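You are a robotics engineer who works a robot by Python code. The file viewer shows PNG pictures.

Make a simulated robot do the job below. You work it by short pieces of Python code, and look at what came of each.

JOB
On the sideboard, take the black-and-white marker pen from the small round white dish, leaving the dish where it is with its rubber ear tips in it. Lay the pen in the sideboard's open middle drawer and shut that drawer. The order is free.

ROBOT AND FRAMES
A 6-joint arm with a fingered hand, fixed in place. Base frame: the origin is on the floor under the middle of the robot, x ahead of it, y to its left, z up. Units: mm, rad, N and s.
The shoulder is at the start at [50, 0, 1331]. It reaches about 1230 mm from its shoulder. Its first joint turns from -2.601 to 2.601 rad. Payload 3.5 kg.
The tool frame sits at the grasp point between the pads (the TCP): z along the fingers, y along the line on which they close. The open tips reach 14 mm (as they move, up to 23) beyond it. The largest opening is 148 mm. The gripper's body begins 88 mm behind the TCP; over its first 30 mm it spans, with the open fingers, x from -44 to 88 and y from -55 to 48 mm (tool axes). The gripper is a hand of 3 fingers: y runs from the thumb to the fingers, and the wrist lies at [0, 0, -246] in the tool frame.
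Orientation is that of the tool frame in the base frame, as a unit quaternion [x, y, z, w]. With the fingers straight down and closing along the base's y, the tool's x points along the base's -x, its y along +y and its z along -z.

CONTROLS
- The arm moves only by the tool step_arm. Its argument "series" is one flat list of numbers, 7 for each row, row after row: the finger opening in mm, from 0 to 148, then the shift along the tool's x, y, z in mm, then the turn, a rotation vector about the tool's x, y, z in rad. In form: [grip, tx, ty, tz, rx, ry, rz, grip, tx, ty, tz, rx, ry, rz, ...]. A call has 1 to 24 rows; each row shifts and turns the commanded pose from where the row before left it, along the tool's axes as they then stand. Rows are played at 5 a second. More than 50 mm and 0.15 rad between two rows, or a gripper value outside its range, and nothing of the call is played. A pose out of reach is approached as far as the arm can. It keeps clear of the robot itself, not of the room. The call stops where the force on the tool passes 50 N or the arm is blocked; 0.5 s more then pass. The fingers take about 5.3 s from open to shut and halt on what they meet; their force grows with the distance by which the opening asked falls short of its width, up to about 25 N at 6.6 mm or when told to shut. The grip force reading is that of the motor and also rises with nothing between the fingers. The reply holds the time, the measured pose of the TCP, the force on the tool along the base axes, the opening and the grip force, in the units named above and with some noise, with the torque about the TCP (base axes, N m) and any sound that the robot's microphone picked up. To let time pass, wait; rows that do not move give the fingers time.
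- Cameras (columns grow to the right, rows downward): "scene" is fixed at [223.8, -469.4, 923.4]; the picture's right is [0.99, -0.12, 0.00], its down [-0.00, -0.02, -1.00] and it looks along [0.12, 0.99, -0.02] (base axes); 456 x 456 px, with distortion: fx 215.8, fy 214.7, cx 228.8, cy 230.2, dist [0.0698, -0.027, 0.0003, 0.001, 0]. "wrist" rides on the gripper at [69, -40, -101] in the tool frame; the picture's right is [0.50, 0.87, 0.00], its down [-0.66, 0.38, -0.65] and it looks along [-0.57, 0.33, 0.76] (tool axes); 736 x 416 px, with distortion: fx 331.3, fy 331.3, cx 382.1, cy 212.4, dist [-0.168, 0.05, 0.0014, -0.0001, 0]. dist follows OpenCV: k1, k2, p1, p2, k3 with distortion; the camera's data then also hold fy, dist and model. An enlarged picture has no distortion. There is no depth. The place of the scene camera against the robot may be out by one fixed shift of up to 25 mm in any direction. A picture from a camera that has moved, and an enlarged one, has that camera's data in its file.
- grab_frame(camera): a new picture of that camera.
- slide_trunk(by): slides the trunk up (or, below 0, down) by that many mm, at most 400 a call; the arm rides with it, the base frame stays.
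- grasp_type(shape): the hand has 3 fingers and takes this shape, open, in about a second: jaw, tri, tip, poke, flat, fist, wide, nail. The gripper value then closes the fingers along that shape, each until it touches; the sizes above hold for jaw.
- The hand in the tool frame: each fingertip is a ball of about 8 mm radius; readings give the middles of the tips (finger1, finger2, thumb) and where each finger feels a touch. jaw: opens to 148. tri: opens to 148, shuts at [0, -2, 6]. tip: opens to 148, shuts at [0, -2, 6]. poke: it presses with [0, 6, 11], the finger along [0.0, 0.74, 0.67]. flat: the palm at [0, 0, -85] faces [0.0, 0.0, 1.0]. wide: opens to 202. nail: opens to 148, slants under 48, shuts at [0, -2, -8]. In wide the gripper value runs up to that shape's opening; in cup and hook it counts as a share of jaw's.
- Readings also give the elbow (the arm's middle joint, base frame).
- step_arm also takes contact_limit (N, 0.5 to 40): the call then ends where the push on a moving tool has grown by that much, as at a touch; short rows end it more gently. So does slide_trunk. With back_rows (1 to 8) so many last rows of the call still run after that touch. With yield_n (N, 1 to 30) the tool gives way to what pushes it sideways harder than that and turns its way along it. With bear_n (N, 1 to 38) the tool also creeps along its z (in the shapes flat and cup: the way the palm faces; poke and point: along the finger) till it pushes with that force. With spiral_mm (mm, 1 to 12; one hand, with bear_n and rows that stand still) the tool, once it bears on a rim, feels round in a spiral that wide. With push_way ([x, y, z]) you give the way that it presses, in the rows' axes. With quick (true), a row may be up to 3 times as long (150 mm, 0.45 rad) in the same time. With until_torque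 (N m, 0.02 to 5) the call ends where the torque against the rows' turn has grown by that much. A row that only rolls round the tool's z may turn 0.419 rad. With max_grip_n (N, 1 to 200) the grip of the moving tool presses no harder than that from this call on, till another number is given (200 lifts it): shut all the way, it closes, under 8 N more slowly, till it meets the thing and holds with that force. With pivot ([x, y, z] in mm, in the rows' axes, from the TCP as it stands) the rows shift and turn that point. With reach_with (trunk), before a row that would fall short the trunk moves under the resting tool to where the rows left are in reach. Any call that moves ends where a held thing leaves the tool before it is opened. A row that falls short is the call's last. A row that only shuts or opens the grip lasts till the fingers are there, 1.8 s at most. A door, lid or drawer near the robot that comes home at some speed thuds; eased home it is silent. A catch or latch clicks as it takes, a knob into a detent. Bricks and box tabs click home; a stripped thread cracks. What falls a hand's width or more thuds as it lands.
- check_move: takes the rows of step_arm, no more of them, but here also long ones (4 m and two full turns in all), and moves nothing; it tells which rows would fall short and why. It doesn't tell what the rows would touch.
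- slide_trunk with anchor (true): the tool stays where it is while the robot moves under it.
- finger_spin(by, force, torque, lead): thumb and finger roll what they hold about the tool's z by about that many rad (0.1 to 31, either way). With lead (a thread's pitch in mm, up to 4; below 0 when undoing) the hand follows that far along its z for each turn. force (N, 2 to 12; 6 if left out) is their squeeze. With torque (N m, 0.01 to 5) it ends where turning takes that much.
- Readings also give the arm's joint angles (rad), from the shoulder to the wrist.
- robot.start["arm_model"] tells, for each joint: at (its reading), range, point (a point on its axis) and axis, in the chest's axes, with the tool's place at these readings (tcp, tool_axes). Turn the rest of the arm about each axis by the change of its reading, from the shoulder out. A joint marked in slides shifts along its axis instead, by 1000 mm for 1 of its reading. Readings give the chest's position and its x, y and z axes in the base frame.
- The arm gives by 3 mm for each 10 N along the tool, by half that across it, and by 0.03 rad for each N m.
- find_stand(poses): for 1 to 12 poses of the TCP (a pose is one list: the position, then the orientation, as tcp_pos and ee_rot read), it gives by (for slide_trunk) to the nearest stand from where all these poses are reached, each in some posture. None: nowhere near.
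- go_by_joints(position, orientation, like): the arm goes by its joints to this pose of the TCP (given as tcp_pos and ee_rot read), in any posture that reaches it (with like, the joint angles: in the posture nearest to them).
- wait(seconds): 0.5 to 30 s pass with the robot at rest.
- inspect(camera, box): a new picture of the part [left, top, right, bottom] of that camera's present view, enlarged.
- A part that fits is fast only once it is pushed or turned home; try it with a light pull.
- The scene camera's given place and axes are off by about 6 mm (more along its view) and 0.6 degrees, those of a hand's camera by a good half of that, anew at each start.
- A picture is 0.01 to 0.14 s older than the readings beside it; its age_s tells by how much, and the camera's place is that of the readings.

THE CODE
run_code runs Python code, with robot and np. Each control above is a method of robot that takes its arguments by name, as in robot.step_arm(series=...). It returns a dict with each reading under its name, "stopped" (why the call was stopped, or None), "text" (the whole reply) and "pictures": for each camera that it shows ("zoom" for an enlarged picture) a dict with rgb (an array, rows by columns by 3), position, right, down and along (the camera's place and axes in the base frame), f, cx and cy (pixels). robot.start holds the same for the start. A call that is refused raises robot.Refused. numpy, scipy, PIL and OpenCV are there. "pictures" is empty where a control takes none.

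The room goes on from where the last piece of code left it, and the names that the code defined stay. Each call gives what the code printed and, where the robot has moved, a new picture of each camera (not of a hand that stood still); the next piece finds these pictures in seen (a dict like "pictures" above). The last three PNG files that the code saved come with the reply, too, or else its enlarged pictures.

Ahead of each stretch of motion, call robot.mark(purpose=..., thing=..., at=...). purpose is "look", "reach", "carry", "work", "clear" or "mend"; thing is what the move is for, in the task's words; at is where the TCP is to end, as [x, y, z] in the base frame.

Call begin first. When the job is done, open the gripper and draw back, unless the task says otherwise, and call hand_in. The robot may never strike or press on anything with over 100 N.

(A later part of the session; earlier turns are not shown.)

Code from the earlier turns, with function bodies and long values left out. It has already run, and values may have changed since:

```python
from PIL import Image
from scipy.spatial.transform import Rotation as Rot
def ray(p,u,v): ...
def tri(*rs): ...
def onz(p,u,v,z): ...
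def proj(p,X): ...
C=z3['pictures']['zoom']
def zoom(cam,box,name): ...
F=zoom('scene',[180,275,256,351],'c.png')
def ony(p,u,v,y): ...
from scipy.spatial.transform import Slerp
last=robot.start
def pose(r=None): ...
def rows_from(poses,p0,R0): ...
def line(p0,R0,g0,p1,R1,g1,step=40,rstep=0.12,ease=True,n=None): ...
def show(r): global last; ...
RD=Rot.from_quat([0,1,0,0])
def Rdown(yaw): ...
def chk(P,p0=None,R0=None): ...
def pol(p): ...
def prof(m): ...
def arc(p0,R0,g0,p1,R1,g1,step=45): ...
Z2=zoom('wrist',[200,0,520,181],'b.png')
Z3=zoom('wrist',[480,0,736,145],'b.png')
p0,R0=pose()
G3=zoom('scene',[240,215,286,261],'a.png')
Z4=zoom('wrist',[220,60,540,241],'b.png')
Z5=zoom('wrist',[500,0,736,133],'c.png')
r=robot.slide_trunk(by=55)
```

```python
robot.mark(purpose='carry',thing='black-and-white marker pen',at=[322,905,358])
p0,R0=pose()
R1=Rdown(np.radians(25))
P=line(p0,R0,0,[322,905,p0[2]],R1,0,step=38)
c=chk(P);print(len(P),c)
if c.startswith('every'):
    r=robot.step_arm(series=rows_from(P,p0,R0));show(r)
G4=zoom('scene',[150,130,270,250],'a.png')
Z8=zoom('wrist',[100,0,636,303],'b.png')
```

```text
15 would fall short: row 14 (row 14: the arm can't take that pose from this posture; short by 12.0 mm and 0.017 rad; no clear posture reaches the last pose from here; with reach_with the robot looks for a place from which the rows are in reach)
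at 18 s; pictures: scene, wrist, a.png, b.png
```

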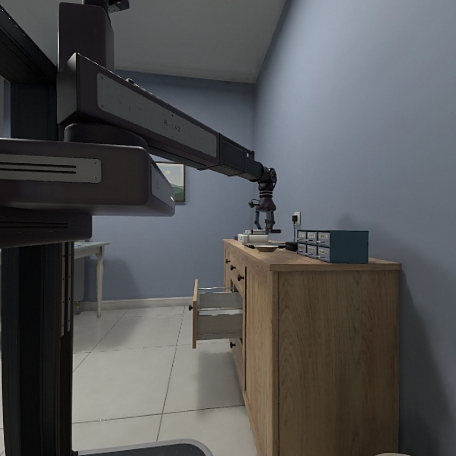

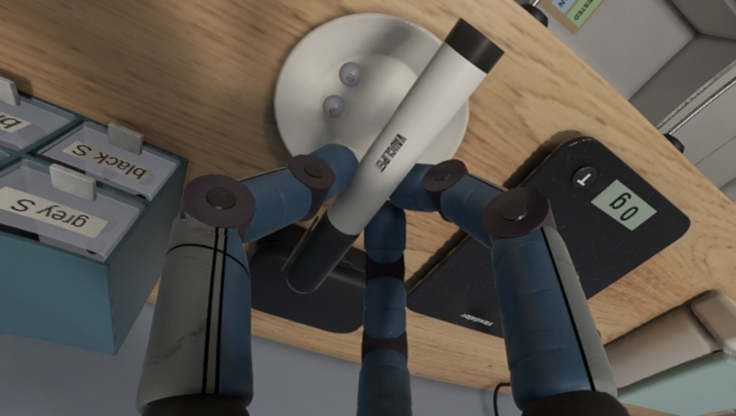

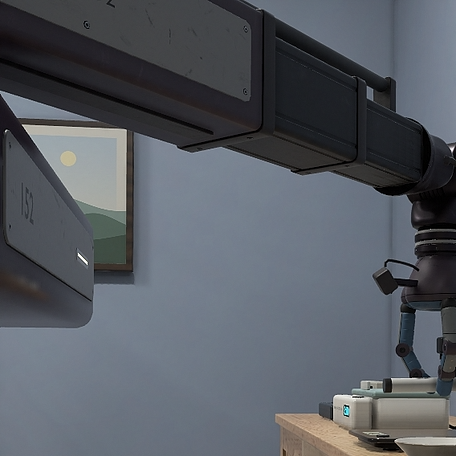

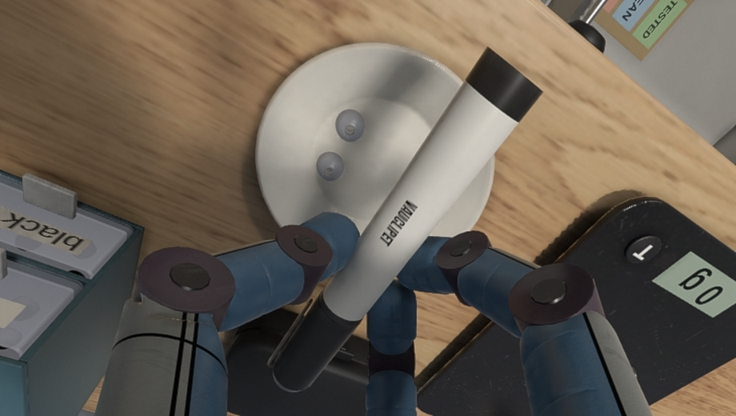

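```python
for y in (905,895,885,875,865):
    P=line(p0,R0,0,[324,y,p0[2]],R1,0,step=38)
    print(y,round(pol([324,y])[0]),len(P),chk(P))
a=pol(p0)[1];ax=np.array([np.cos(a),np.sin(a),0]);n=np.array([np.sin(a),-np.cos(a),0])
def onpl(p,u,v,off):
    o,d=ray(p,u,v);o=o+np.array([5,0,-6.5]);t=(off-(o-np.array([50,0,0]))@n)/(d@n);X=o+t*d
    return round((X-np.array([50,0,0]))@ax),round(X[2]-1138.5)
for hw in (35,45,55):
    print(hw,'outer',onpl(G4,266,10,hw),onpl(G4,266,134,hw),onpl(G4,184,151,-hw),'mid',onpl(G4,360,78,hw),onpl(G4,360,165,hw),onpl(G4,296,174,-hw),'inner',onpl(G4,420,125,hw),onpl(G4,420,183,hw),onpl(G4,375,189,-hw))
```

```text
905 945 15 would fall short: row 14 (row 14: the arm can't take that pose from this posture; short by 12.0 mm and 0.017 rad; no clear posture reaches the last pose from here; with reach_with the robot looks for a place from which the rows are in reach)
895 935 14 would fall short: row 14 (row 14: the arm can't take that pose from this posture; short by 7.0 mm and 0.0 rad; no clear posture reaches the last pose from here; with reach_with the robot looks for a place from which the rows are in reach)
885 926 14 would fall short: row 14 (row 14: the arm can't take that pose from this posture; short by 7.0 mm and 0.0 rad; no clear posture reaches the last pose from here; with reach_with the robot looks for a place from which the rows are in reach)
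875 916 14 every row is in reach
865 907 14 every row is in reach
35 outer (303, 62) (302, -37) (281, -44) mid (441, 46) (441, -35) (435, -35) inner (557, 29) (557, -31) (581, -25)
45 outer (290, 55) (290, -41) (291, -40) mid (425, 39) (426, -39) (448, -31) inner (538, 23) (539, -36) (597, -21)
55 outer (278, 48) (278, -46) (301, -37) mid (410, 33) (410, -44) (461, -27) inner (520, 17) (520, -40) (613, -16)
at 18 s; pictures: scene, wrist
```

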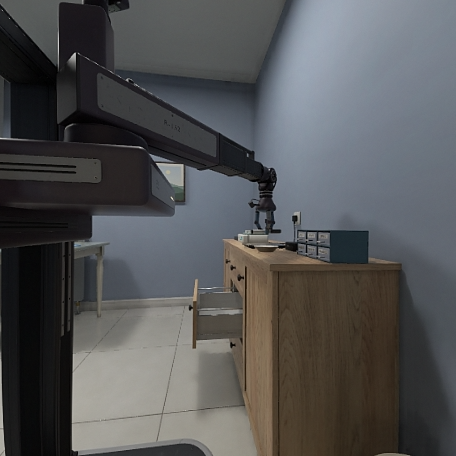

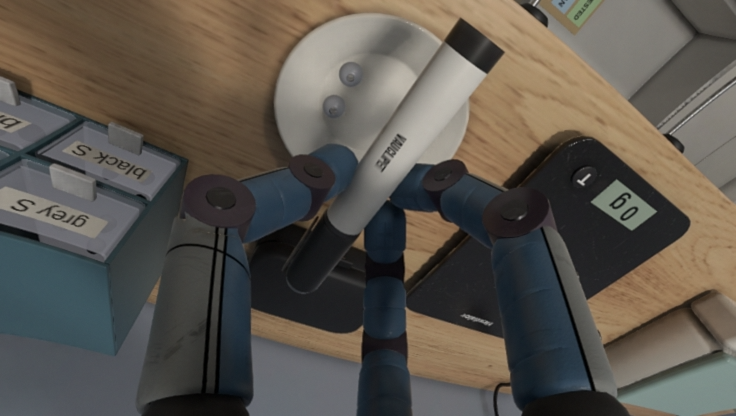

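```python
robot.mark(purpose='carry',thing='black-and-white marker pen',at=[322,875,358])
p0,R0=pose()
R1=Rdown(np.radians(20))
P=line(p0,R0,0,[322,875,p0[2]],R1,0,step=38)
c=chk(P);print(len(P),c)
if c.startswith('every'):
    r=robot.step_arm(series=rows_from(P,p0,R0));show(r)
G4=zoom('scene',[160,160,280,280],'a.png')
Z8=zoom('wrist',[100,0,636,303],'b.png')
G5=zoom('scene',[150,160,340,350],'c.png')
```

```text
14 every row is in reach
time: 19.7
tcp_pos: [458.4, 604.9, 892.0]
ee_rot: [-0.051, 0.999, 0.001, 0.001]
wrist_force: [-0.3, -0.3, -0.3]
torque: [0.0, 0.02, 0.01]
gripper_width: 19.4
gripper_force: 8.0
shape: jaw
fingertips: [[5.9, 6.9, 3.7], [-10.8, 6.2, 3.5], [0.4, -20.7, 5.8]]
touch: [[6.9, 0.3, 3.1], [-10.6, 0.3, 3.1], [-0.5, -15.8, 5.0]]
joint angles: [-0.977, 0.0, 0.154, 0.134, -0.002, -1.567, -0.696]
elbow: [402.1, 521.6, 1141.2]
out of reach, approached as far as the arm can: row 5 (row 5: the arm can't take that pose from this posture; short by 12.0 mm and 0.017 rad)
joints allow a turn about the tool's z of: [3.665, -2.269]
trunk travel left (down, up): [-654.0, 316.0]
chest position: [0.2, -0.2, 1137.9]
chest axes: [[1.0, 0.0, 0.0001], [0.0, 1.0, -0.0002], [-0.0001, 0.0002, 1.0]]
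at 20 s; pictures: scene, wrist, a.png, b.png, c.png
```

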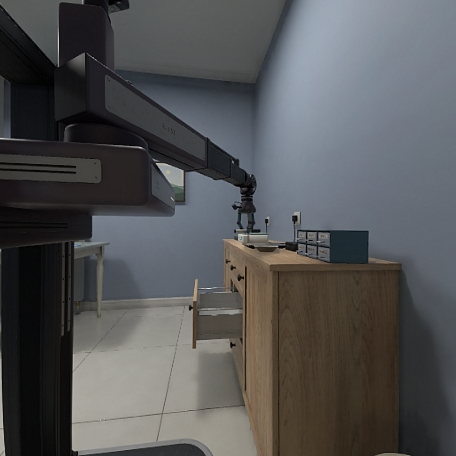

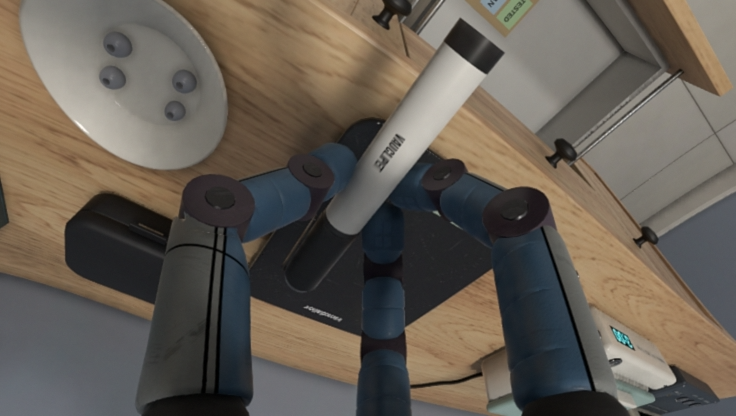

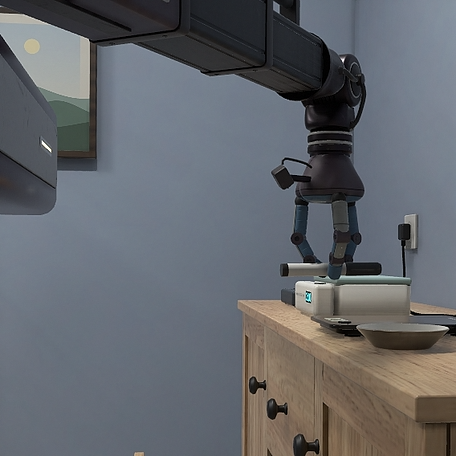

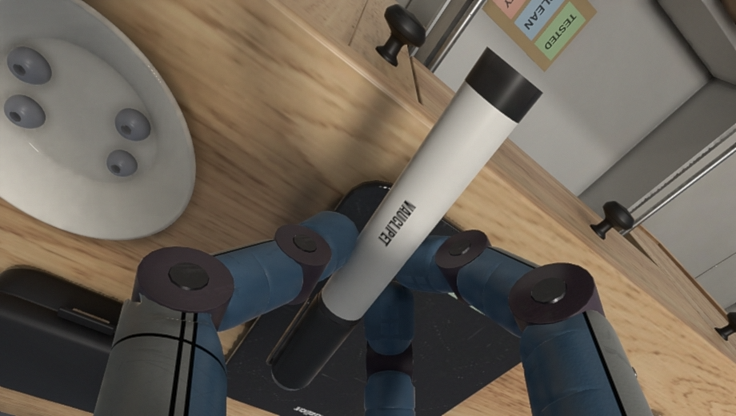

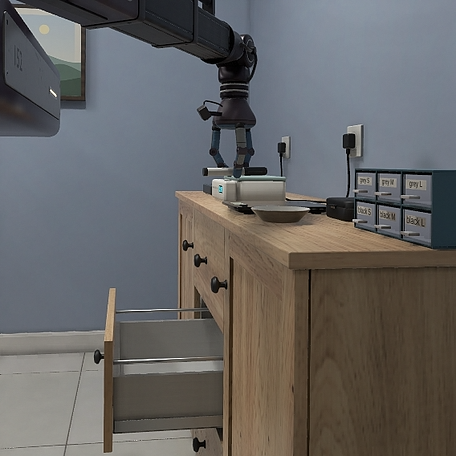

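```python
p0,R0=pose()
print(p0,R0.as_matrix().round(4))
for dz in np.arange(-4,4.1,0.5):
    a=chk([(0,p0+np.array([-3,6,dz]),R0)])
    P=line(p0,R0,0,[322,875,p0[2]],R1,0,step=38)
    P=[(g,p+np.array([0,0,dz]),R) for g,p,R in P]
    print(dz,a[:40],'|',chk(P)[:70])
```

```text
[458.4 604.9 892. ] [[-0.9948 -0.1018  0.0019]
 [-0.1018  0.9948  0.0021]
 [-0.0021  0.0019 -1.    ]]
-4.0 would fall short: row 1 (row 1: the arm  | would fall short: row 1 (row 1: the arm can't take that pose from this
-3.5 would fall short: row 1 (row 1: the arm  | would fall short: row 1 (row 1: the arm can't take that pose from this
-3.0 would fall short: row 1 (row 1: the arm  | would fall short: row 1 (row 1: the arm can't take that pose from this
-2.5 would fall short: row 1 (row 1: the arm  | would fall short: row 1 (row 1: the arm can't take that pose from this
-2.0 would fall short: row 1 (row 1: the arm  | would fall short: row 1 (row 1: the arm can't take that pose from this
-1.5 every row is in reach | would fall short: row 3 (row 3: the arm can't take that pose from this
-1.0 every row is in reach | would fall short: row 3 (row 3: the arm can't take that pose from this
-0.5 every row is in reach | would fall short: row 5 (row 5: the arm can't take that pose from this
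0.0 every row is in reach | would fall short: row 5 (row 5: the arm can't take that pose from this
0.5 every row is in reach | every row is in reach
1.0 every row is in reach | every row is in reach
1.5 every row is in reach | every row is in reach
2.0 every row is in reach | every row is in reach
2.5 every row is in reach | every row is in reach
3.0 every row is in reach | every row is in reach
3.5 would fall short: row 1 (row 1: the arm  | would fall short: row 1 (row 1: the arm can't take that pose from this
4.0 would fall short: row 1 (row 1: the arm  | would fall short: row 1 (row 1: the arm can't take that pose from this
at 20 s; pictures: scene, wrist
```

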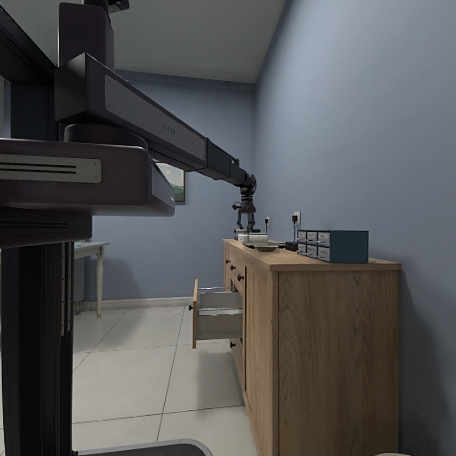

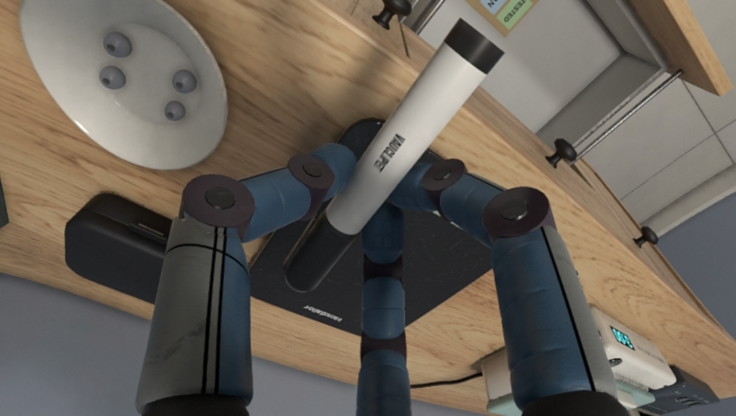

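```python
def ok(P,p0,R0): return chk(P,p0,R0).startswith('every')
def band(make,p0,R0,lo=-7,hi=7,st=1.0):
    good=[d for d in np.arange(lo,hi+1e-6,st) if ok(make(d),p0,R0)]
    return good
p0,R0=pose()
P0=line(p0,R0,0,[322,880,p0[2]],R1,0,step=38)
L=np.linalg.norm(P0[-1][1]-p0)
def mk(d): return [(g,p+np.array([0,0,0.75+(d-0.75)*np.linalg.norm(p-p0)/L]),R) for g,p,R in P0]
good=band(mk,p0,R0,-1,7,0.5);print(good)
P=mk(np.mean(good))
r=robot.step_arm(series=rows_from(P,p0,R0));show(r)
G4=zoom('scene',[160,160,280,280],'a.png')
Z9=zoom('wrist',[100,0,636,303],'b.png')
G5=zoom('scene',[150,160,340,350],'c.png')
```

```text
[np.float64(1.0), np.float64(1.5), np.float64(2.0), np.float64(2.5), np.float64(3.0), np.float64(3.5), np.float64(4.0), np.float64(4.5), np.float64(5.0)]
time: 22.5
tcp_pos: [321.4, 880.4, 893.2]
ee_rot: [-0.176, 0.984, 0.003, -0.002]
wrist_force: [0.1, -0.5, -0.1]
torque: [-0.02, -0.02, -0.02]
gripper_width: 19.4
gripper_force: 8.2
shape: jaw
fingertips: [[5.9, 6.9, 3.7], [-11.3, 5.9, 2.7], [0.4, -20.7, 5.8]]
touch: [[7.2, 0.7, 3.4], [-11.5, 0.3, 2.9], [0.3, -15.8, 5.4]]
joint angles: [-1.271, 0.0, 0.248, 0.23, 0.005, -1.567, -0.653]
elbow: [289.3, 784.5, 1139.2]
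joints allow a turn about the tool's z of: [3.665, -2.269]
trunk travel left (down, up): [-654.0, 316.0]
chest position: [0.2, -0.3, 1137.9]
chest axes: [[1.0, 0.0, 0.0001], [0.0, 1.0, -0.0002], [-0.0001, 0.0002, 1.0]]
at 23 s; pictures: scene, wrist, a.png, b.png, c.png
```

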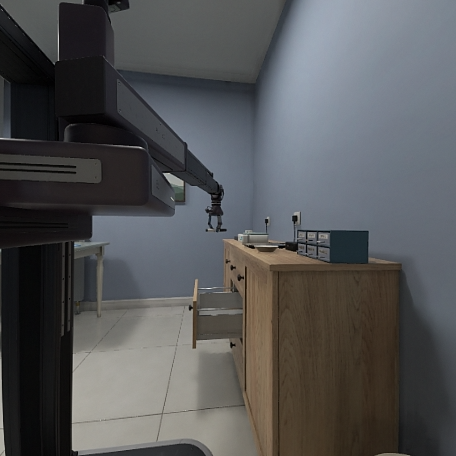

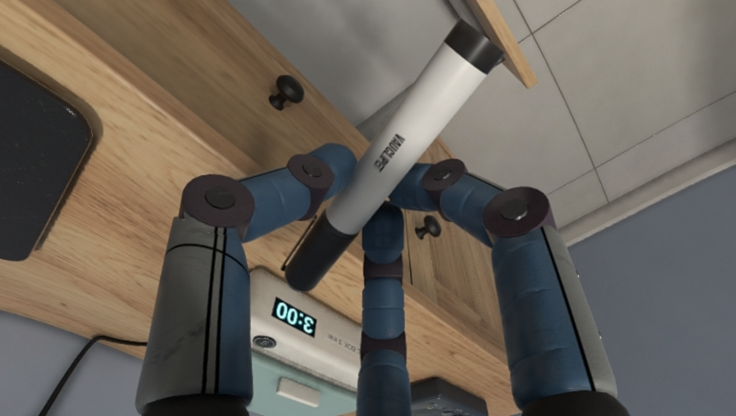

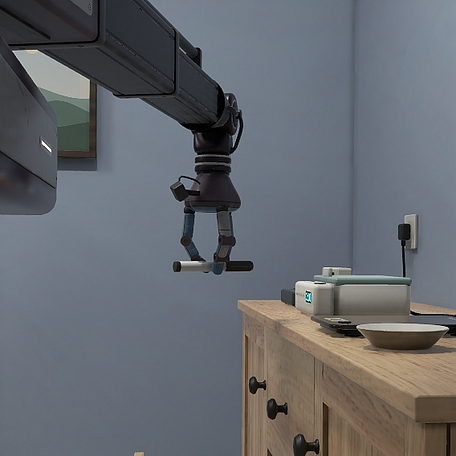

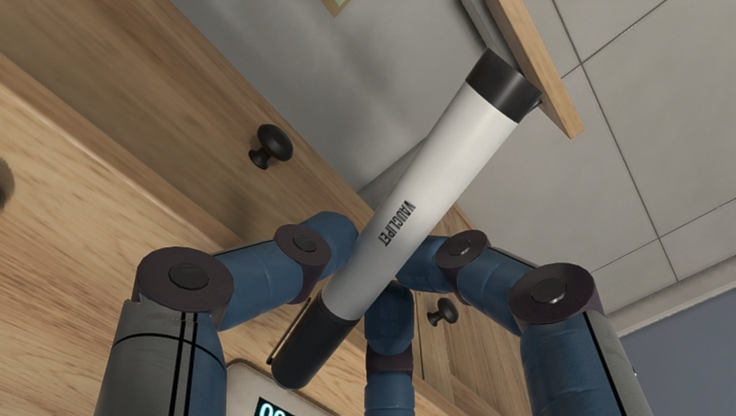

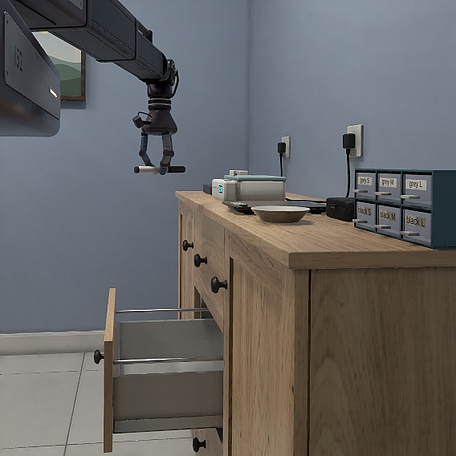

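```python
print('card corner',tri(ray(Z3,225,90),ray(Z9,334,16)),tri(ray(Z8,544,71),ray(Z9,334,16)),tri(ray(Z5,278,143),ray(Z9,334,16)))
print('knob',tri(ray(Z9,275,142),ray(Z8,618,215)),tri(ray(Z9,275,142),ray(C,316,231)))
print('front far corner',tri(ray(Z9,570,139),ray(C,452,170)),tri(ray(Z9,583,130),ray(C,455,165)))
print('hand',ony(G4,253,266,900),ony(G4,173,266,855),ony(G4,170,187,820),ony(G4,243,120,870))
print('scene front top near',ony(F,79,160,620),ony(F,100,160,620),'bottom',ony(F,78,437,620),'rail',ony(F,200,205,640),'side top',ony(F,200,243,640),'side bottom',ony(F,200,386,640),'carcass',ony(F,374,300,620))
```

```text
card corner (array([363.5, 822.3, 340.4]), [0.5, 0.5]) (array([364.5, 822.6, 338.6]), [1.3, 1.3]) (array([364.7, 822.7, 339.7]), [1.6, 1.6])
knob (array([418.6, 850.8, 657.7]), [0.5, 0.5]) (array([421.3, 850.9, 651. ]), [0.4, 0.4])
front far corner (array([ 207.1, 1081.9,  531. ]), [0.7, 0.7]) (array([ 191.7, 1080.4,  530.2]), [0.8, 0.8])
hand [382.5 900.  898.8] [248.  855.  899.9] [ 242.9  820.  1023.8] [ 362.6  870.  1138.3]
scene front top near [181.8 620.  549.1] [199.1 620.  548.3] bottom [180.3 620.  316.3] rail [283.4 640.  498.9] side top [283.4 640.  466.1] side bottom [283.2 640.  342.2] carcass [431.3 620.  417.4]
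at 23 s; pictures: none, as the robot has not moved
```

```python
robot.mark(purpose='carry',thing='black-and-white marker pen',at=[322,880,354])
r=robot.slide_trunk(by=-400);show(r)
G6=zoom('scene',[160,215,290,345],'a.png')
Z10=zoom('wrist',[100,0,636,303],'b.png')
```

```text
time: 27.5
tcp_pos: [319.9, 879.7, 492.3]
ee_rot: [-0.176, 0.984, 0.002, -0.002]
wrist_force: [0.5, -0.5, -0.4]
torque: [0.0, -0.03, 0.01]
gripper_width: 19.4
gripper_force: 7.9
shape: jaw
fingertips: [[5.9, 6.9, 3.7], [-11.3, 5.9, 2.7], [0.4, -20.7, 5.8]]
touch: [[7.0, 1.0, 3.0], [-11.3, -0.4, 3.4], [0.5, -16.4, 5.2]]
joint angles: [-1.271, 0.0, 0.248, 0.23, 0.003, -1.569, -0.656]
elbow: [291.7, 783.8, 736.1]
trunk travel left (down, up): [-254.0, 716.0]
chest position: [0.2, -0.1, 738.8]
chest axes: [[1.0, 0.0, 0.0], [0.0, 1.0, -0.0002], [0.0, 0.0002, 1.0]]
at 27 s; pictures: scene, wrist, a.png, b.png
```

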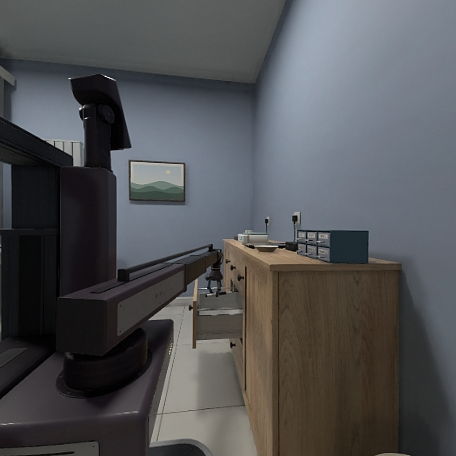

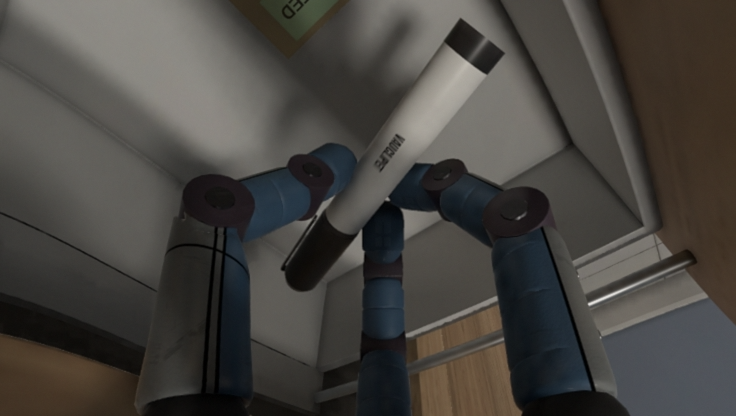

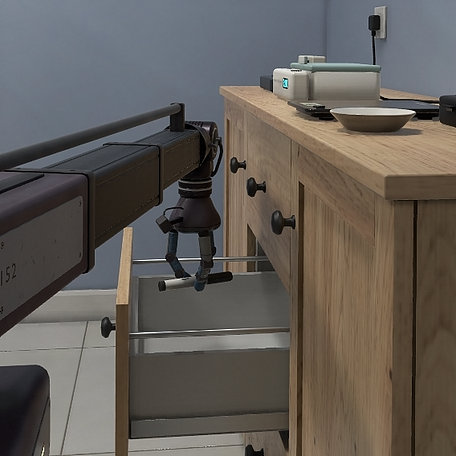

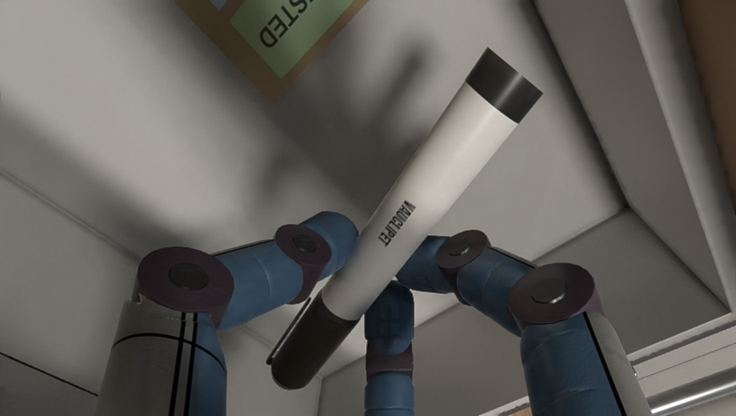

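```python
f1=tri(ray(Z3,225,90),ray(Z10,272,104),ray(Z8,544,71));f2=tri(ray(Z3,570,60),ray(Z10,628,207))
print(f1,f2)
zf=f1[0][2]
assert 330<zf<350
r=robot.slide_trunk(by=(zf+30)-last['tcp_pos'][2]);show(r)
r=robot.slide_trunk(by=-20,contact_limit=2);show(r)
G7=zoom('scene',[160,230,290,360],'a.png')
Z11=zoom('wrist',[100,0,636,303],'b.png')
```

```text
(array([365.4, 823.9, 339.4]), [1.9, 2.3, 1.0]) (array([ 228.1, 1013.6,  363.3]), [0.7, 0.7])
time: 29.4
tcp_pos: [320.2, 879.2, 370.2]
ee_rot: [-0.176, 0.984, 0.002, -0.002]
wrist_force: [0.5, 0.4, 0.0]
torque: [0.01, -0.01, -0.02]
gripper_width: 19.4
gripper_force: 7.5
shape: jaw
fingertips: [[5.9, 6.9, 3.7], [-11.3, 5.9, 2.7], [0.4, -20.7, 5.8]]
touch: [[7.6, 1.0, 3.4], [-11.2, -0.2, 2.9], [0.3, -15.3, 5.0]]
joint angles: [-1.271, 0.0, 0.248, 0.23, 0.003, -1.569, -0.654]
elbow: [291.2, 783.4, 616.0]
trunk travel left (down, up): [-131.0, 839.0]
chest position: [-1.4, 0.0, 616.3]
chest axes: [[1.0, 0.0, 0.0], [0.0, 1.0, -0.0002], [0.0, 0.0002, 1.0]]
time: 31.2
tcp_pos: [321.1, 879.1, 355.7]
ee_rot: [-0.177, 0.984, 0.0, -0.001]
wrist_force: [-0.9, -0.4, -0.1]
torque: [0.02, 0.0, -0.02]
gripper_width: 20.7
gripper_force: 8.7
shape: jaw
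fingertips: [[5.9, 6.9, 3.7], [-11.4, 6.6, 3.0], [0.5, -20.7, 5.9]]
touch: [[5.8, 2.2, 3.3], [-12.0, 0.0, 2.6], [0.0, -14.6, 3.7]]
joint angles: [-1.272, 0.0, 0.248, 0.23, 0.002, -1.573, -0.654]
elbow: [289.5, 784.7, 603.4]
trunk travel left (down, up): [-116.0, 854.0]
chest position: [0.7, 0.4, 601.1]
chest axes: [[1.0, 0.0, 0.0001], [0.0, 1.0, -0.0002], [-0.0001, 0.0002, 1.0]]
stopped: the force on the tool changed by as much as was asked; the commanded pose is now the measured one
at 31 s; pictures: scene, wrist, a.png, b.png
```

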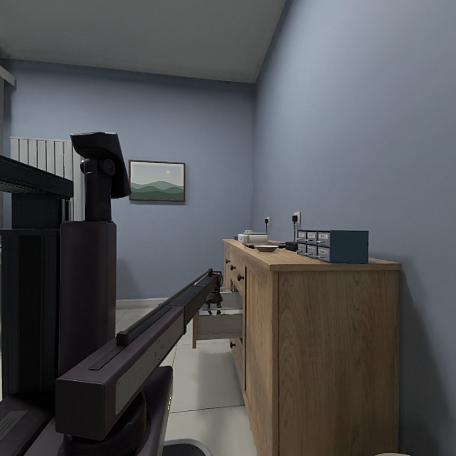

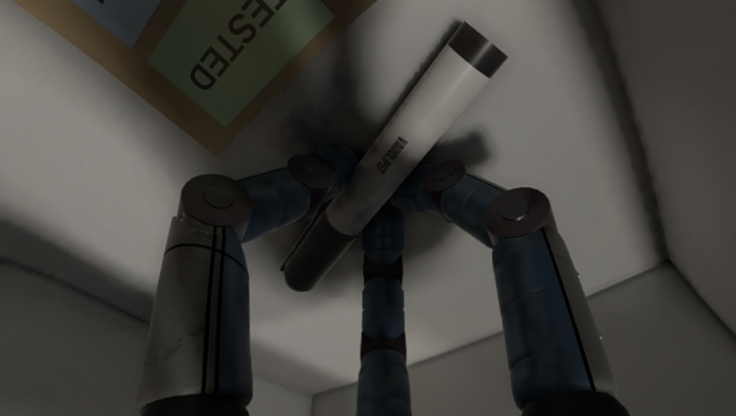

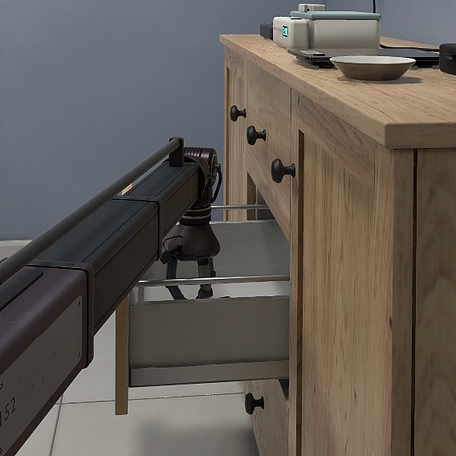

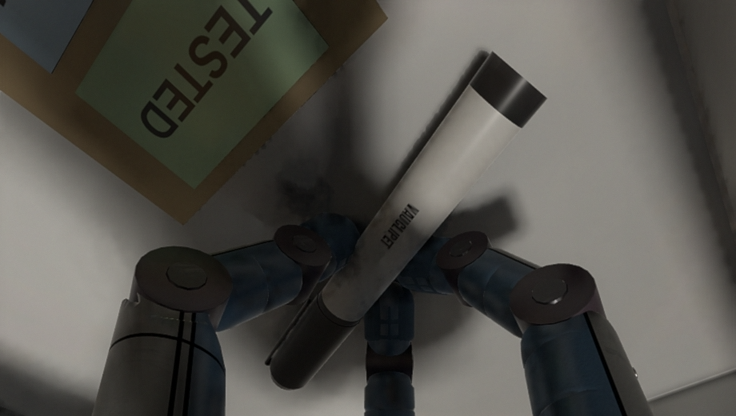

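```python
robot.mark(purpose='clear',thing='black-and-white marker pen',at=[321,879,590])
ser=[]
for g in (26,33,40,48): ser+=[g,0,0,0,0,0,0]
r=robot.step_arm(series=ser);show(r)
Z12=zoom('wrist',[100,0,636,303],'b.png')
Image.fromarray((255*(Z12['rgb']/255.)**0.55).astype(np.uint8)).save('b.png')
```

```text
time: 33.2
tcp_pos: [321.0, 879.2, 356.0]
ee_rot: [-0.177, 0.984, 0.002, -0.002]
wrist_force: [-0.2, 0.5, -0.7]
mean force: [0.09, 0.11, -0.1]
torque: [-0.01, -0.01, 0.01]
gripper_width: 48.5
gripper_force: 0.0
shape: jaw
fingertips: [[28.0, 16.2, 5.4], [-28.7, 16.7, 6.1], [0.0, -31.8, 4.9]]
joint angles: [-1.271, 0.0, 0.248, 0.23, 0.003, -1.569, -0.654]
elbow: [291.1, 782.6, 603.3]
joints allow a turn about the tool's z of: [3.665, -2.269]
trunk travel left (down, up): [-116.0, 854.0]
chest position: [0.7, 0.4, 601.3]
chest axes: [[1.0, 0.0, 0.0001], [0.0, 1.0, -0.0002], [-0.0001, 0.0002, 1.0]]
at 33 s; pictures: scene, wrist, b.png
```

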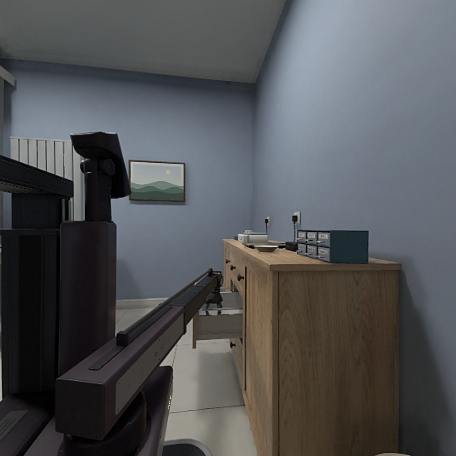

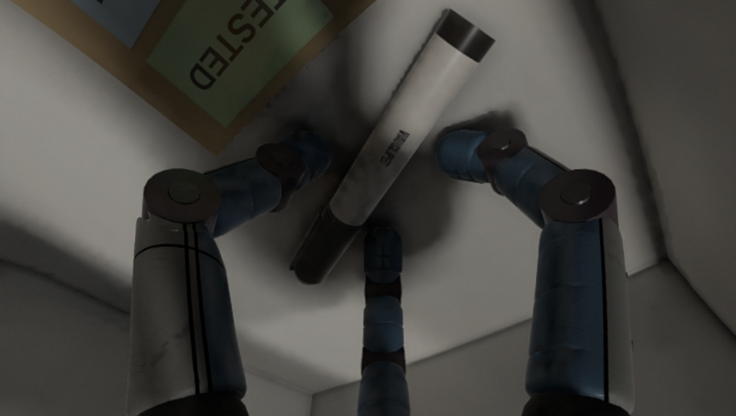

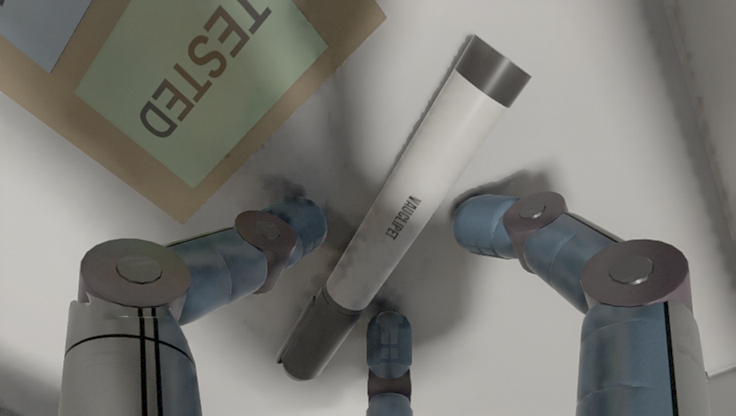

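```python
r=robot.slide_trunk(by=225);show(r)
Z13=zoom('wrist',[100,0,636,303],'b.png')
G8=zoom('scene',[160,215,290,345],'a.png')
p0,R0=pose()
LW=np.array([0,0,246.])
w0=p0-R0.apply(LW)
tilt=np.radians(62)
RP=Rot.from_euler('y',-tilt)*RD
print(RP.as_matrix().round(2))
w1=np.array([150-246*np.sin(tilt),845,w0[2]])
sl=Slerp([0,1],Rot.concatenate([R0,RP]))
T=prof(13)
def mk2(d,d0=0,n=None): return [(48*(1-t),w0+(w1-w0)*t+np.array([0,0,d0+(d-d0)*t])+sl(t).apply(LW),sl(t)) for t in T][:n]
g0=band(lambda d:mk2(d,d,1),p0,R0,-4,4,0.5);d0=np.mean(g0);print(g0)
good=band(lambda d:mk2(d,d0),p0,R0,-6,6,0.5);print(good)
print([p.round() for g,p,R in mk2(0)])
```

```text
time: 36.2
tcp_pos: [320.1, 879.0, 578.2]
ee_rot: [-0.177, 0.984, 0.002, -0.002]
wrist_force: [-0.1, -0.3, 0.5]
torque: [-0.02, -0.04, -0.02]
gripper_width: 48.6
gripper_force: 0.0
shape: jaw
fingertips: [[28.0, 16.2, 5.4], [-28.7, 16.7, 6.1], [0.0, -31.8, 4.9]]
joint angles: [-1.272, 0.0, 0.248, 0.23, 0.003, -1.569, -0.654]
elbow: [291.0, 782.5, 823.9]
trunk travel left (down, up): [-341.0, 629.0]
chest position: [1.1, 0.3, 825.1]
chest axes: [[1.0, 0.0, 0.0], [0.0, 1.0, -0.0002], [0.0, 0.0002, 1.0]]
[[-0.47  0.    0.88]
 [ 0.    1.    0.  ]
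 [-0.88  0.   -0.47]]
[np.float64(-2.5), np.float64(-2.0), np.float64(-1.5), np.float64(-1.0), np.float64(-0.5), np.float64(0.0), np.float64(0.5), np.float64(1.0), np.float64(1.5), np.float64(2.0)]
[]
[array([317., 879., 578.]), array([310., 880., 579.]), array([301., 880., 582.]), array([291., 880., 586.]), array([281., 879., 592.]), array([270., 877., 599.]), array([259., 875., 608.]), array([247., 873., 619.]), array([234., 870., 631.]), array([220., 866., 644.]), array([205., 862., 658.]), array([188., 857., 674.]), array([170., 851., 690.]), array([157., 847., 703.]), array([150., 845., 709.])]
at 36 s; pictures: scene, wrist, b.png, a.png
```

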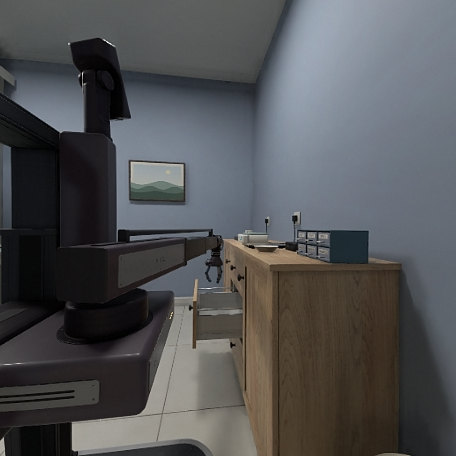

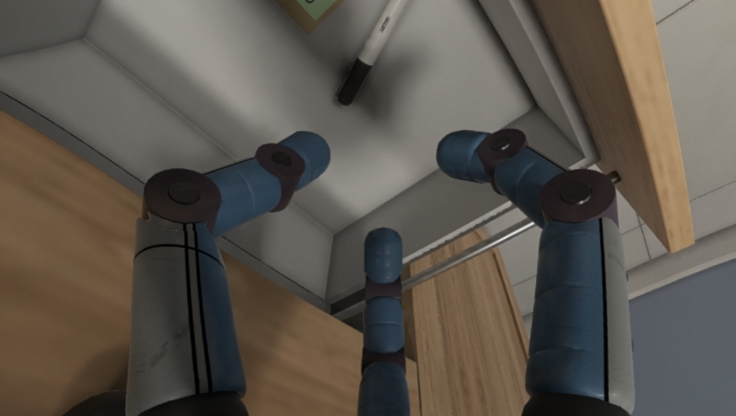

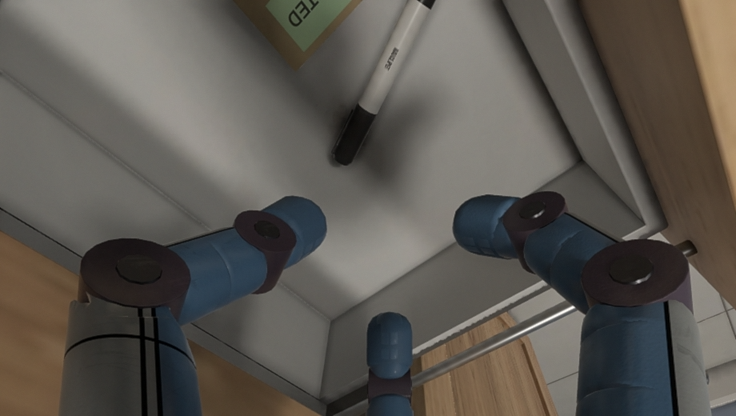

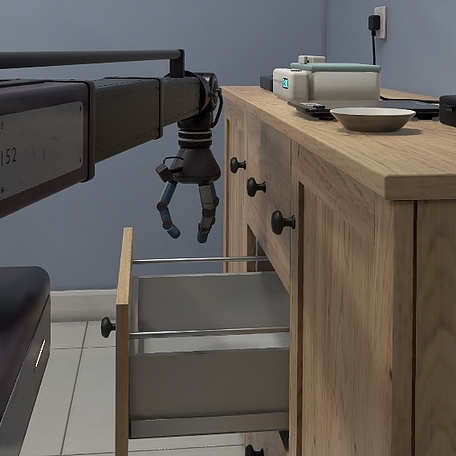

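```python
for d in (-4,-2,0,2,4): print(d,chk(mk2(d,d0),p0,R0))
```

```text
-4 would fall short: row 14, 15 (row 14: the arm would meet the robot's body; short by 17.0 mm and 0.07 rad; no clear posture reaches the last pose from here; with reach_with the robot looks for a place from which the rows are in reach)
-2 would fall short: row 14, 15 (row 14: the arm would meet the robot's body; short by 17.0 mm and 0.052 rad; no clear posture reaches the last pose from here; with reach_with the robot looks for a place from which the rows are in reach)
0 would fall short: row 14, 15 (row 14: the arm would meet the robot's body; short by 18.0 mm and 0.052 rad; no clear posture reaches the last pose from here; with reach_with the robot looks for a place from which the rows are in reach)
2 would fall short: row 14, 15 (row 14: the arm would meet the robot's body; short by 20.0 mm and 0.052 rad; no clear posture reaches the last pose from here; with reach_with the robot looks for a place from which the rows are in reach)
4 would fall short: row 10, 12, 13, 14 (row 10: the arm can't take that pose from this posture; short by 22.0 mm and 0.087 rad; no clear posture reaches the last pose from here; with reach_with the robot looks for a place from which the rows are in reach)
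at 36 s; pictures: scene, wrist
```

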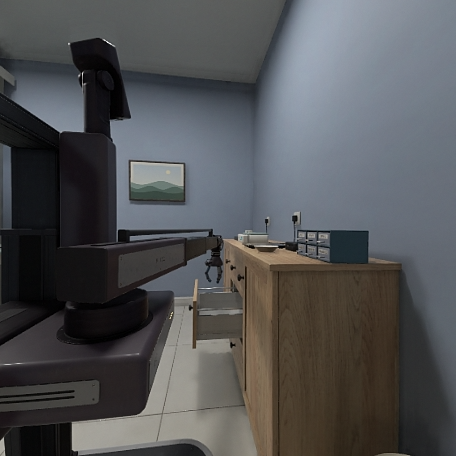

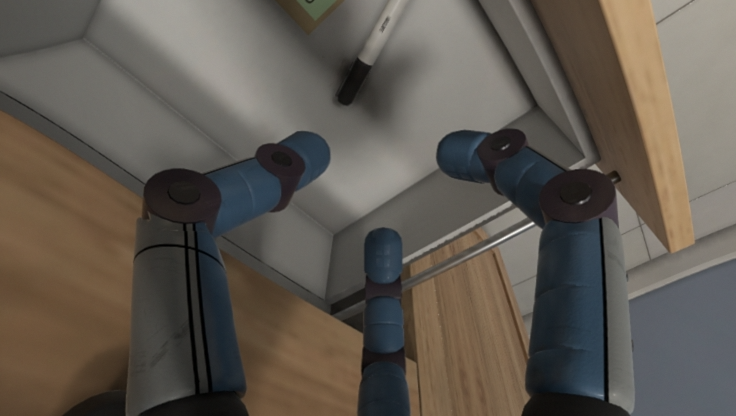

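```python
def plan(tilt,head,tcp,d=0,d0=0,m=12):
    RP=Rot.from_euler('z',np.radians(head))*Rot.from_euler('y',-np.radians(tilt))*RD
    w1=np.array([tcp[0],tcp[1],0])-RP.apply(LW);w1[2]=w0[2]
    sl=Slerp([0,1],Rot.concatenate([R0,RP]))
    return [(48*(1-t),w0+(w1-w0)*t+np.array([0,0,d0+(d-d0)*t])+sl(t).apply(LW),sl(t)) for t in prof(m)],w1,RP
for a in ((0,20,(-40,845)),(0,20,(-80,845)),(0,20,(-150,820)),(0,20,(-220,800)),(62,20,(150,845)),(55,20,(150,845)),(55,30,(150,845)),(50,20,(150,845))):
    P,w1,RP=plan(*a)
    print(a,w1.round(),round(np.degrees(pol(w1)[1]),1),chk(P,p0,R0)[:110])
G9=zoom('scene',[0,30,228,456],'a.png')
```

```text
(0, 20, (-40, 845)) [-40. 845. 824.] 96.1 every row is in reach
(0, 20, (-80, 845)) [-80. 845. 824.] 98.8 would fall short: row 12, 13, 14 (row 12: the arm would meet the robot's body; short by 8.0 mm and 0.0 rad; no
(0, 20, (-150, 820)) [-150.  820.  824.] 103.7 would fall short: row 11, 12, 13, 14 (row 11: the arm would meet the robot's body; short by 34.0 mm and 0.0 ra
(0, 20, (-220, 800)) [-220.  800.  824.] 108.7 would fall short: row 9, 10, 11, 12, 13, 14 (row 9: the arm would meet the robot's body; short by 4.0 mm and 0
(62, 20, (150, 845)) [-54. 771. 824.] 97.7 would fall short: row 13, 14 (row 13: the arm would meet the robot's body; short by 13.0 mm and 0.035 rad; no 
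(55, 20, (150, 845)) [-39. 776. 824.] 96.6 would fall short: row 14 (row 14: the arm would meet the robot's body; short by 8.0 mm and 0.017 rad; no clear
(55, 30, (150, 845)) [-25. 744. 824.] 95.7 every row is in reach
(50, 20, (150, 845)) [-27. 781. 824.] 95.6 every row is in reach
at 36 s; pictures: scene, wrist, a.png
```

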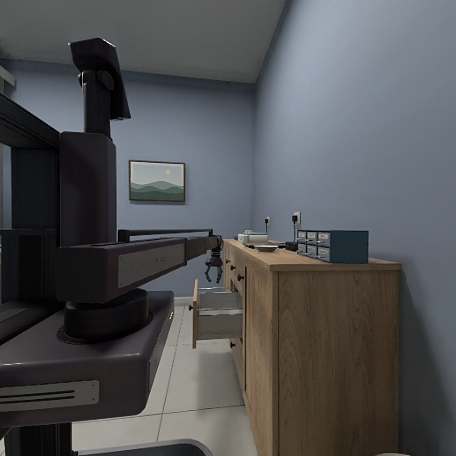

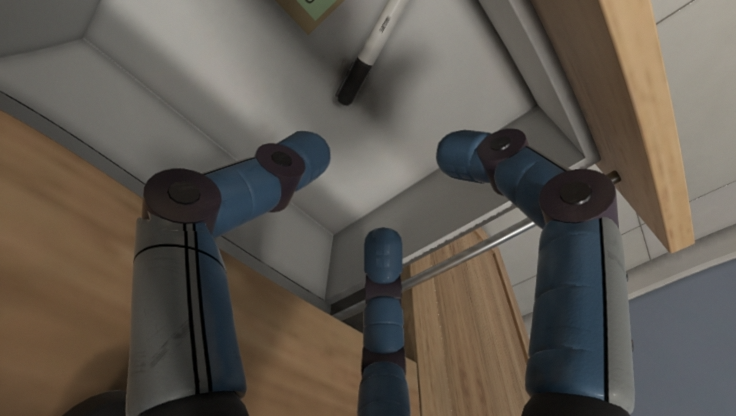

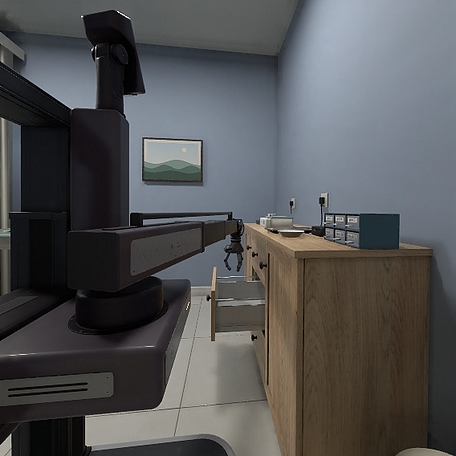

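```python
W5=seen['wrist']
Fc=dict(F);Fc['position']=F['position']+np.array([5,0,-6.5])
print('outer far top',tri(ray(W5,695,241),ray(Fc,91,29)),'inner',tri(ray(W5,670,254),ray(Fc,107,29)))
print('top drawer lower far corner',tri(ray(Z13,420,400),ray(Fc,302,22)))
RP=Rot.from_euler('y',-np.radians(45))*Rdown(np.radians(30))
w1=np.array([150,848,0])-RP.apply(LW);w1[2]=w0[2]
sl=Slerp([0,1],Rot.concatenate([R0,RP]))
def mk3(d): return [(48,w0+(w1-w0)*t+np.array([0,0,d0+(d-d0)*t])+sl(t).apply(LW),sl(t)) for t in prof(10)]
good=band(mk3,p0,R0,-6,6,0.5);print(good,np.degrees(pol(w1)[1]))
pe=mk3(0)[-1][1];print(pe)
for t in last['fingertips']: print((pe+RP.apply(t)).round())
print(robot.find_stand(poses=[list(pe+[dx,0,-150])+list(RP.as_quat()) for dx in (0,100,200,270)])['text'])
print([min((p+R.apply(t))[2] for t in last['fingertips']).round() for g,p,R in mk3(0)])
```

```text
outer far top (array([ 185.7, 1083.4,  536.8]), [3.0, 3.0]) inner (array([ 204.2, 1086.2,  536.1]), [2.5, 2.5])
top drawer lower far corner (array([ 410.2, 1007.6,  542.8]), [21.7, 21.7])
[np.float64(-2.5), np.float64(-2.0), np.float64(-1.5), np.float64(-1.0), np.float64(-0.5), np.float64(0.0), np.float64(0.5), np.float64(1.0), np.float64(1.5), np.float64(2.0), np.float64(2.5), np.float64(3.0), np.float64(3.5)] 94.98903322057721
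[150.         848.         650.24779423]
[131. 848. 624.]
[166. 877. 658.]
[165. 820. 658.]
by: None
[np.float64(572.0), np.float64(571.0), np.float64(571.0), np.float64(572.0), np.float64(575.0), np.float64(579.0), np.float64(585.0), np.float64(593.0), np.float64(601.0), np.float64(612.0), np.float64(619.0), np.float64(624.0)]
at 36 s; pictures: scene, wrist
```

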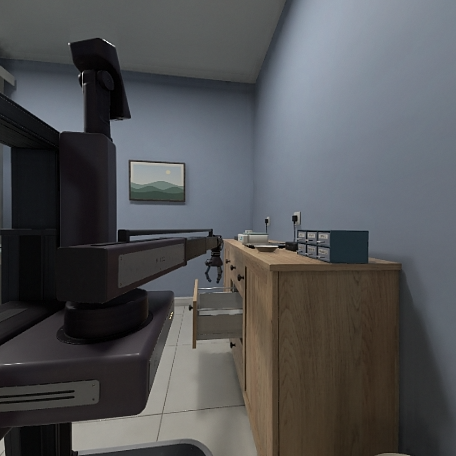

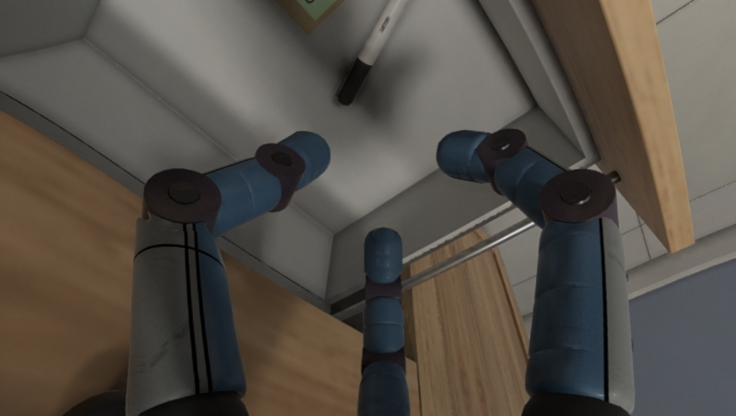

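```python
q=[float(x) for x in RP.as_quat()]
for dx in (0,10,20,40,100,270):
    print(dx,[(dz,robot.find_stand(poses=[[float(x) for x in pe+[dx,0,dz]]+q])['text']) for dz in (0.5,-49.5,-99.5,-151,-149.5,-148,-199.5)])
```

```text
0 [(0.5, 'by: 0.0'), (-49.5, 'by: None'), (-99.5, 'by: -100.0'), (-151, 'by: None'), (-149.5, 'by: None'), (-148, 'by: None'), (-199.5, 'by: -200.0')]
10 [(0.5, 'by: 0.0'), (-49.5, 'by: None'), (-99.5, 'by: -100.0'), (-151, 'by: None'), (-149.5, 'by: None'), (-148, 'by: None'), (-199.5, 'by: -200.0')]
20 [(0.5, 'by: 0.0'), (-49.5, 'by: None'), (-99.5, 'by: -100.0'), (-151, 'by: None'), (-149.5, 'by: None'), (-148, 'by: None'), (-199.5, 'by: -200.0')]
40 [(0.5, 'by: 0.0'), (-49.5, 'by: None'), (-99.5, 'by: -100.0'), (-151, 'by: None'), (-149.5, 'by: None'), (-148, 'by: None'), (-199.5, 'by: -200.0')]
100 [(0.5, 'by: 0.0'), (-49.5, 'by: None'), (-99.5, 'by: -100.0'), (-151, 'by: None'), (-149.5, 'by: None'), (-148, 'by: None'), (-199.5, 'by: -200.0')]
270 [(0.5, 'by: 0.0'), (-49.5, 'by: None'), (-99.5, 'by: -100.0'), (-151, 'by: None'), (-149.5, 'by: None'), (-148, 'by: None'), (-199.5, 'by: -200.0')]
at 36 s; pictures: scene, wrist
```

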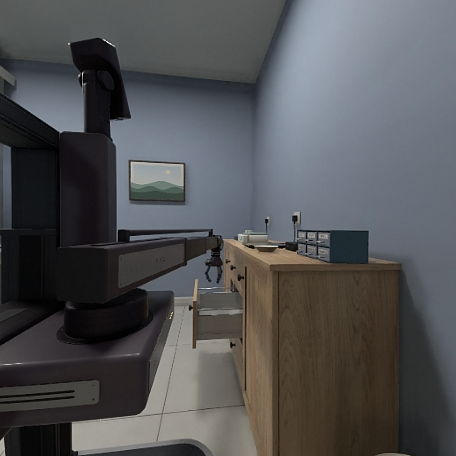

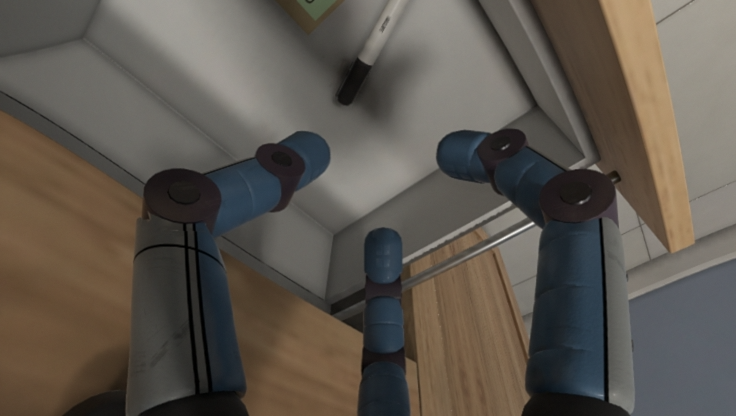

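```python
robot.mark(purpose='reach',thing="sideboard's open middle drawer",at=[150,848,498])
r=robot.step_arm(series=rows_from(mk3(0.5),p0,R0));show(r)
pp,RR=pose()
tipx=max((pp+RR.apply(t))[0] for t in r['fingertips'])+8
print('tip front x',tipx)
if 'out of reach' not in r['text'] and tipx<178:
    r=robot.slide_trunk(by=498-pp[2]);show(r)
G10=zoom('scene',[160,255,270,365],'a.png')
```

```text
time: 39.2
tcp_pos: [151.7, 848.2, 653.5]
ee_rot: [-0.238, 0.893, -0.099, 0.37]
wrist_force: [-0.4, -0.2, -0.7]
torque: [0.02, -0.01, -0.02]
gripper_width: 48.7
gripper_force: 0.0
shape: jaw
fingertips: [[28.0, 16.2, 5.4], [-28.7, 16.7, 6.1], [0.0, -31.8, 4.9]]
joint angles: [-1.658, 0.0, 0.215, 0.197, -0.785, -1.632, -0.461]
elbow: [-16.8, 748.1, 827.7]
joints allow a turn about the tool's z of: [3.316, -2.443]
trunk travel left (down, up): [-341.0, 629.0]
chest position: [1.0, 0.3, 825.5]
chest axes: [[1.0, 0.0, 0.0001], [0.0, 1.0, -0.0002], [-0.0001, 0.0002, 1.0]]
tip front x 175.74388815280665
time: 41.4
tcp_pos: [150.0, 848.5, 495.5]
ee_rot: [-0.238, 0.892, -0.101, 0.37]
wrist_force: [-0.8, -1.0, -0.3]
torque: [0.03, -0.03, -0.01]
gripper_width: 48.7
gripper_force: 0.1
shape: jaw
fingertips: [[28.0, 16.2, 5.4], [-28.7, 16.7, 6.1], [0.0, -31.8, 4.9]]
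joint angles: [-1.658, 0.0, 0.215, 0.197, -0.785, -1.634, -0.461]
elbow: [-14.6, 751.9, 670.5]
trunk travel left (down, up): [-185.0, 785.0]
chest position: [1.1, 0.7, 669.7]
chest axes: [[1.0, 0.0, 0.0001], [0.0, 1.0, -0.0002], [-0.0001, 0.0002, 1.0]]
at 41 s; pictures: scene, wrist, a.png
```

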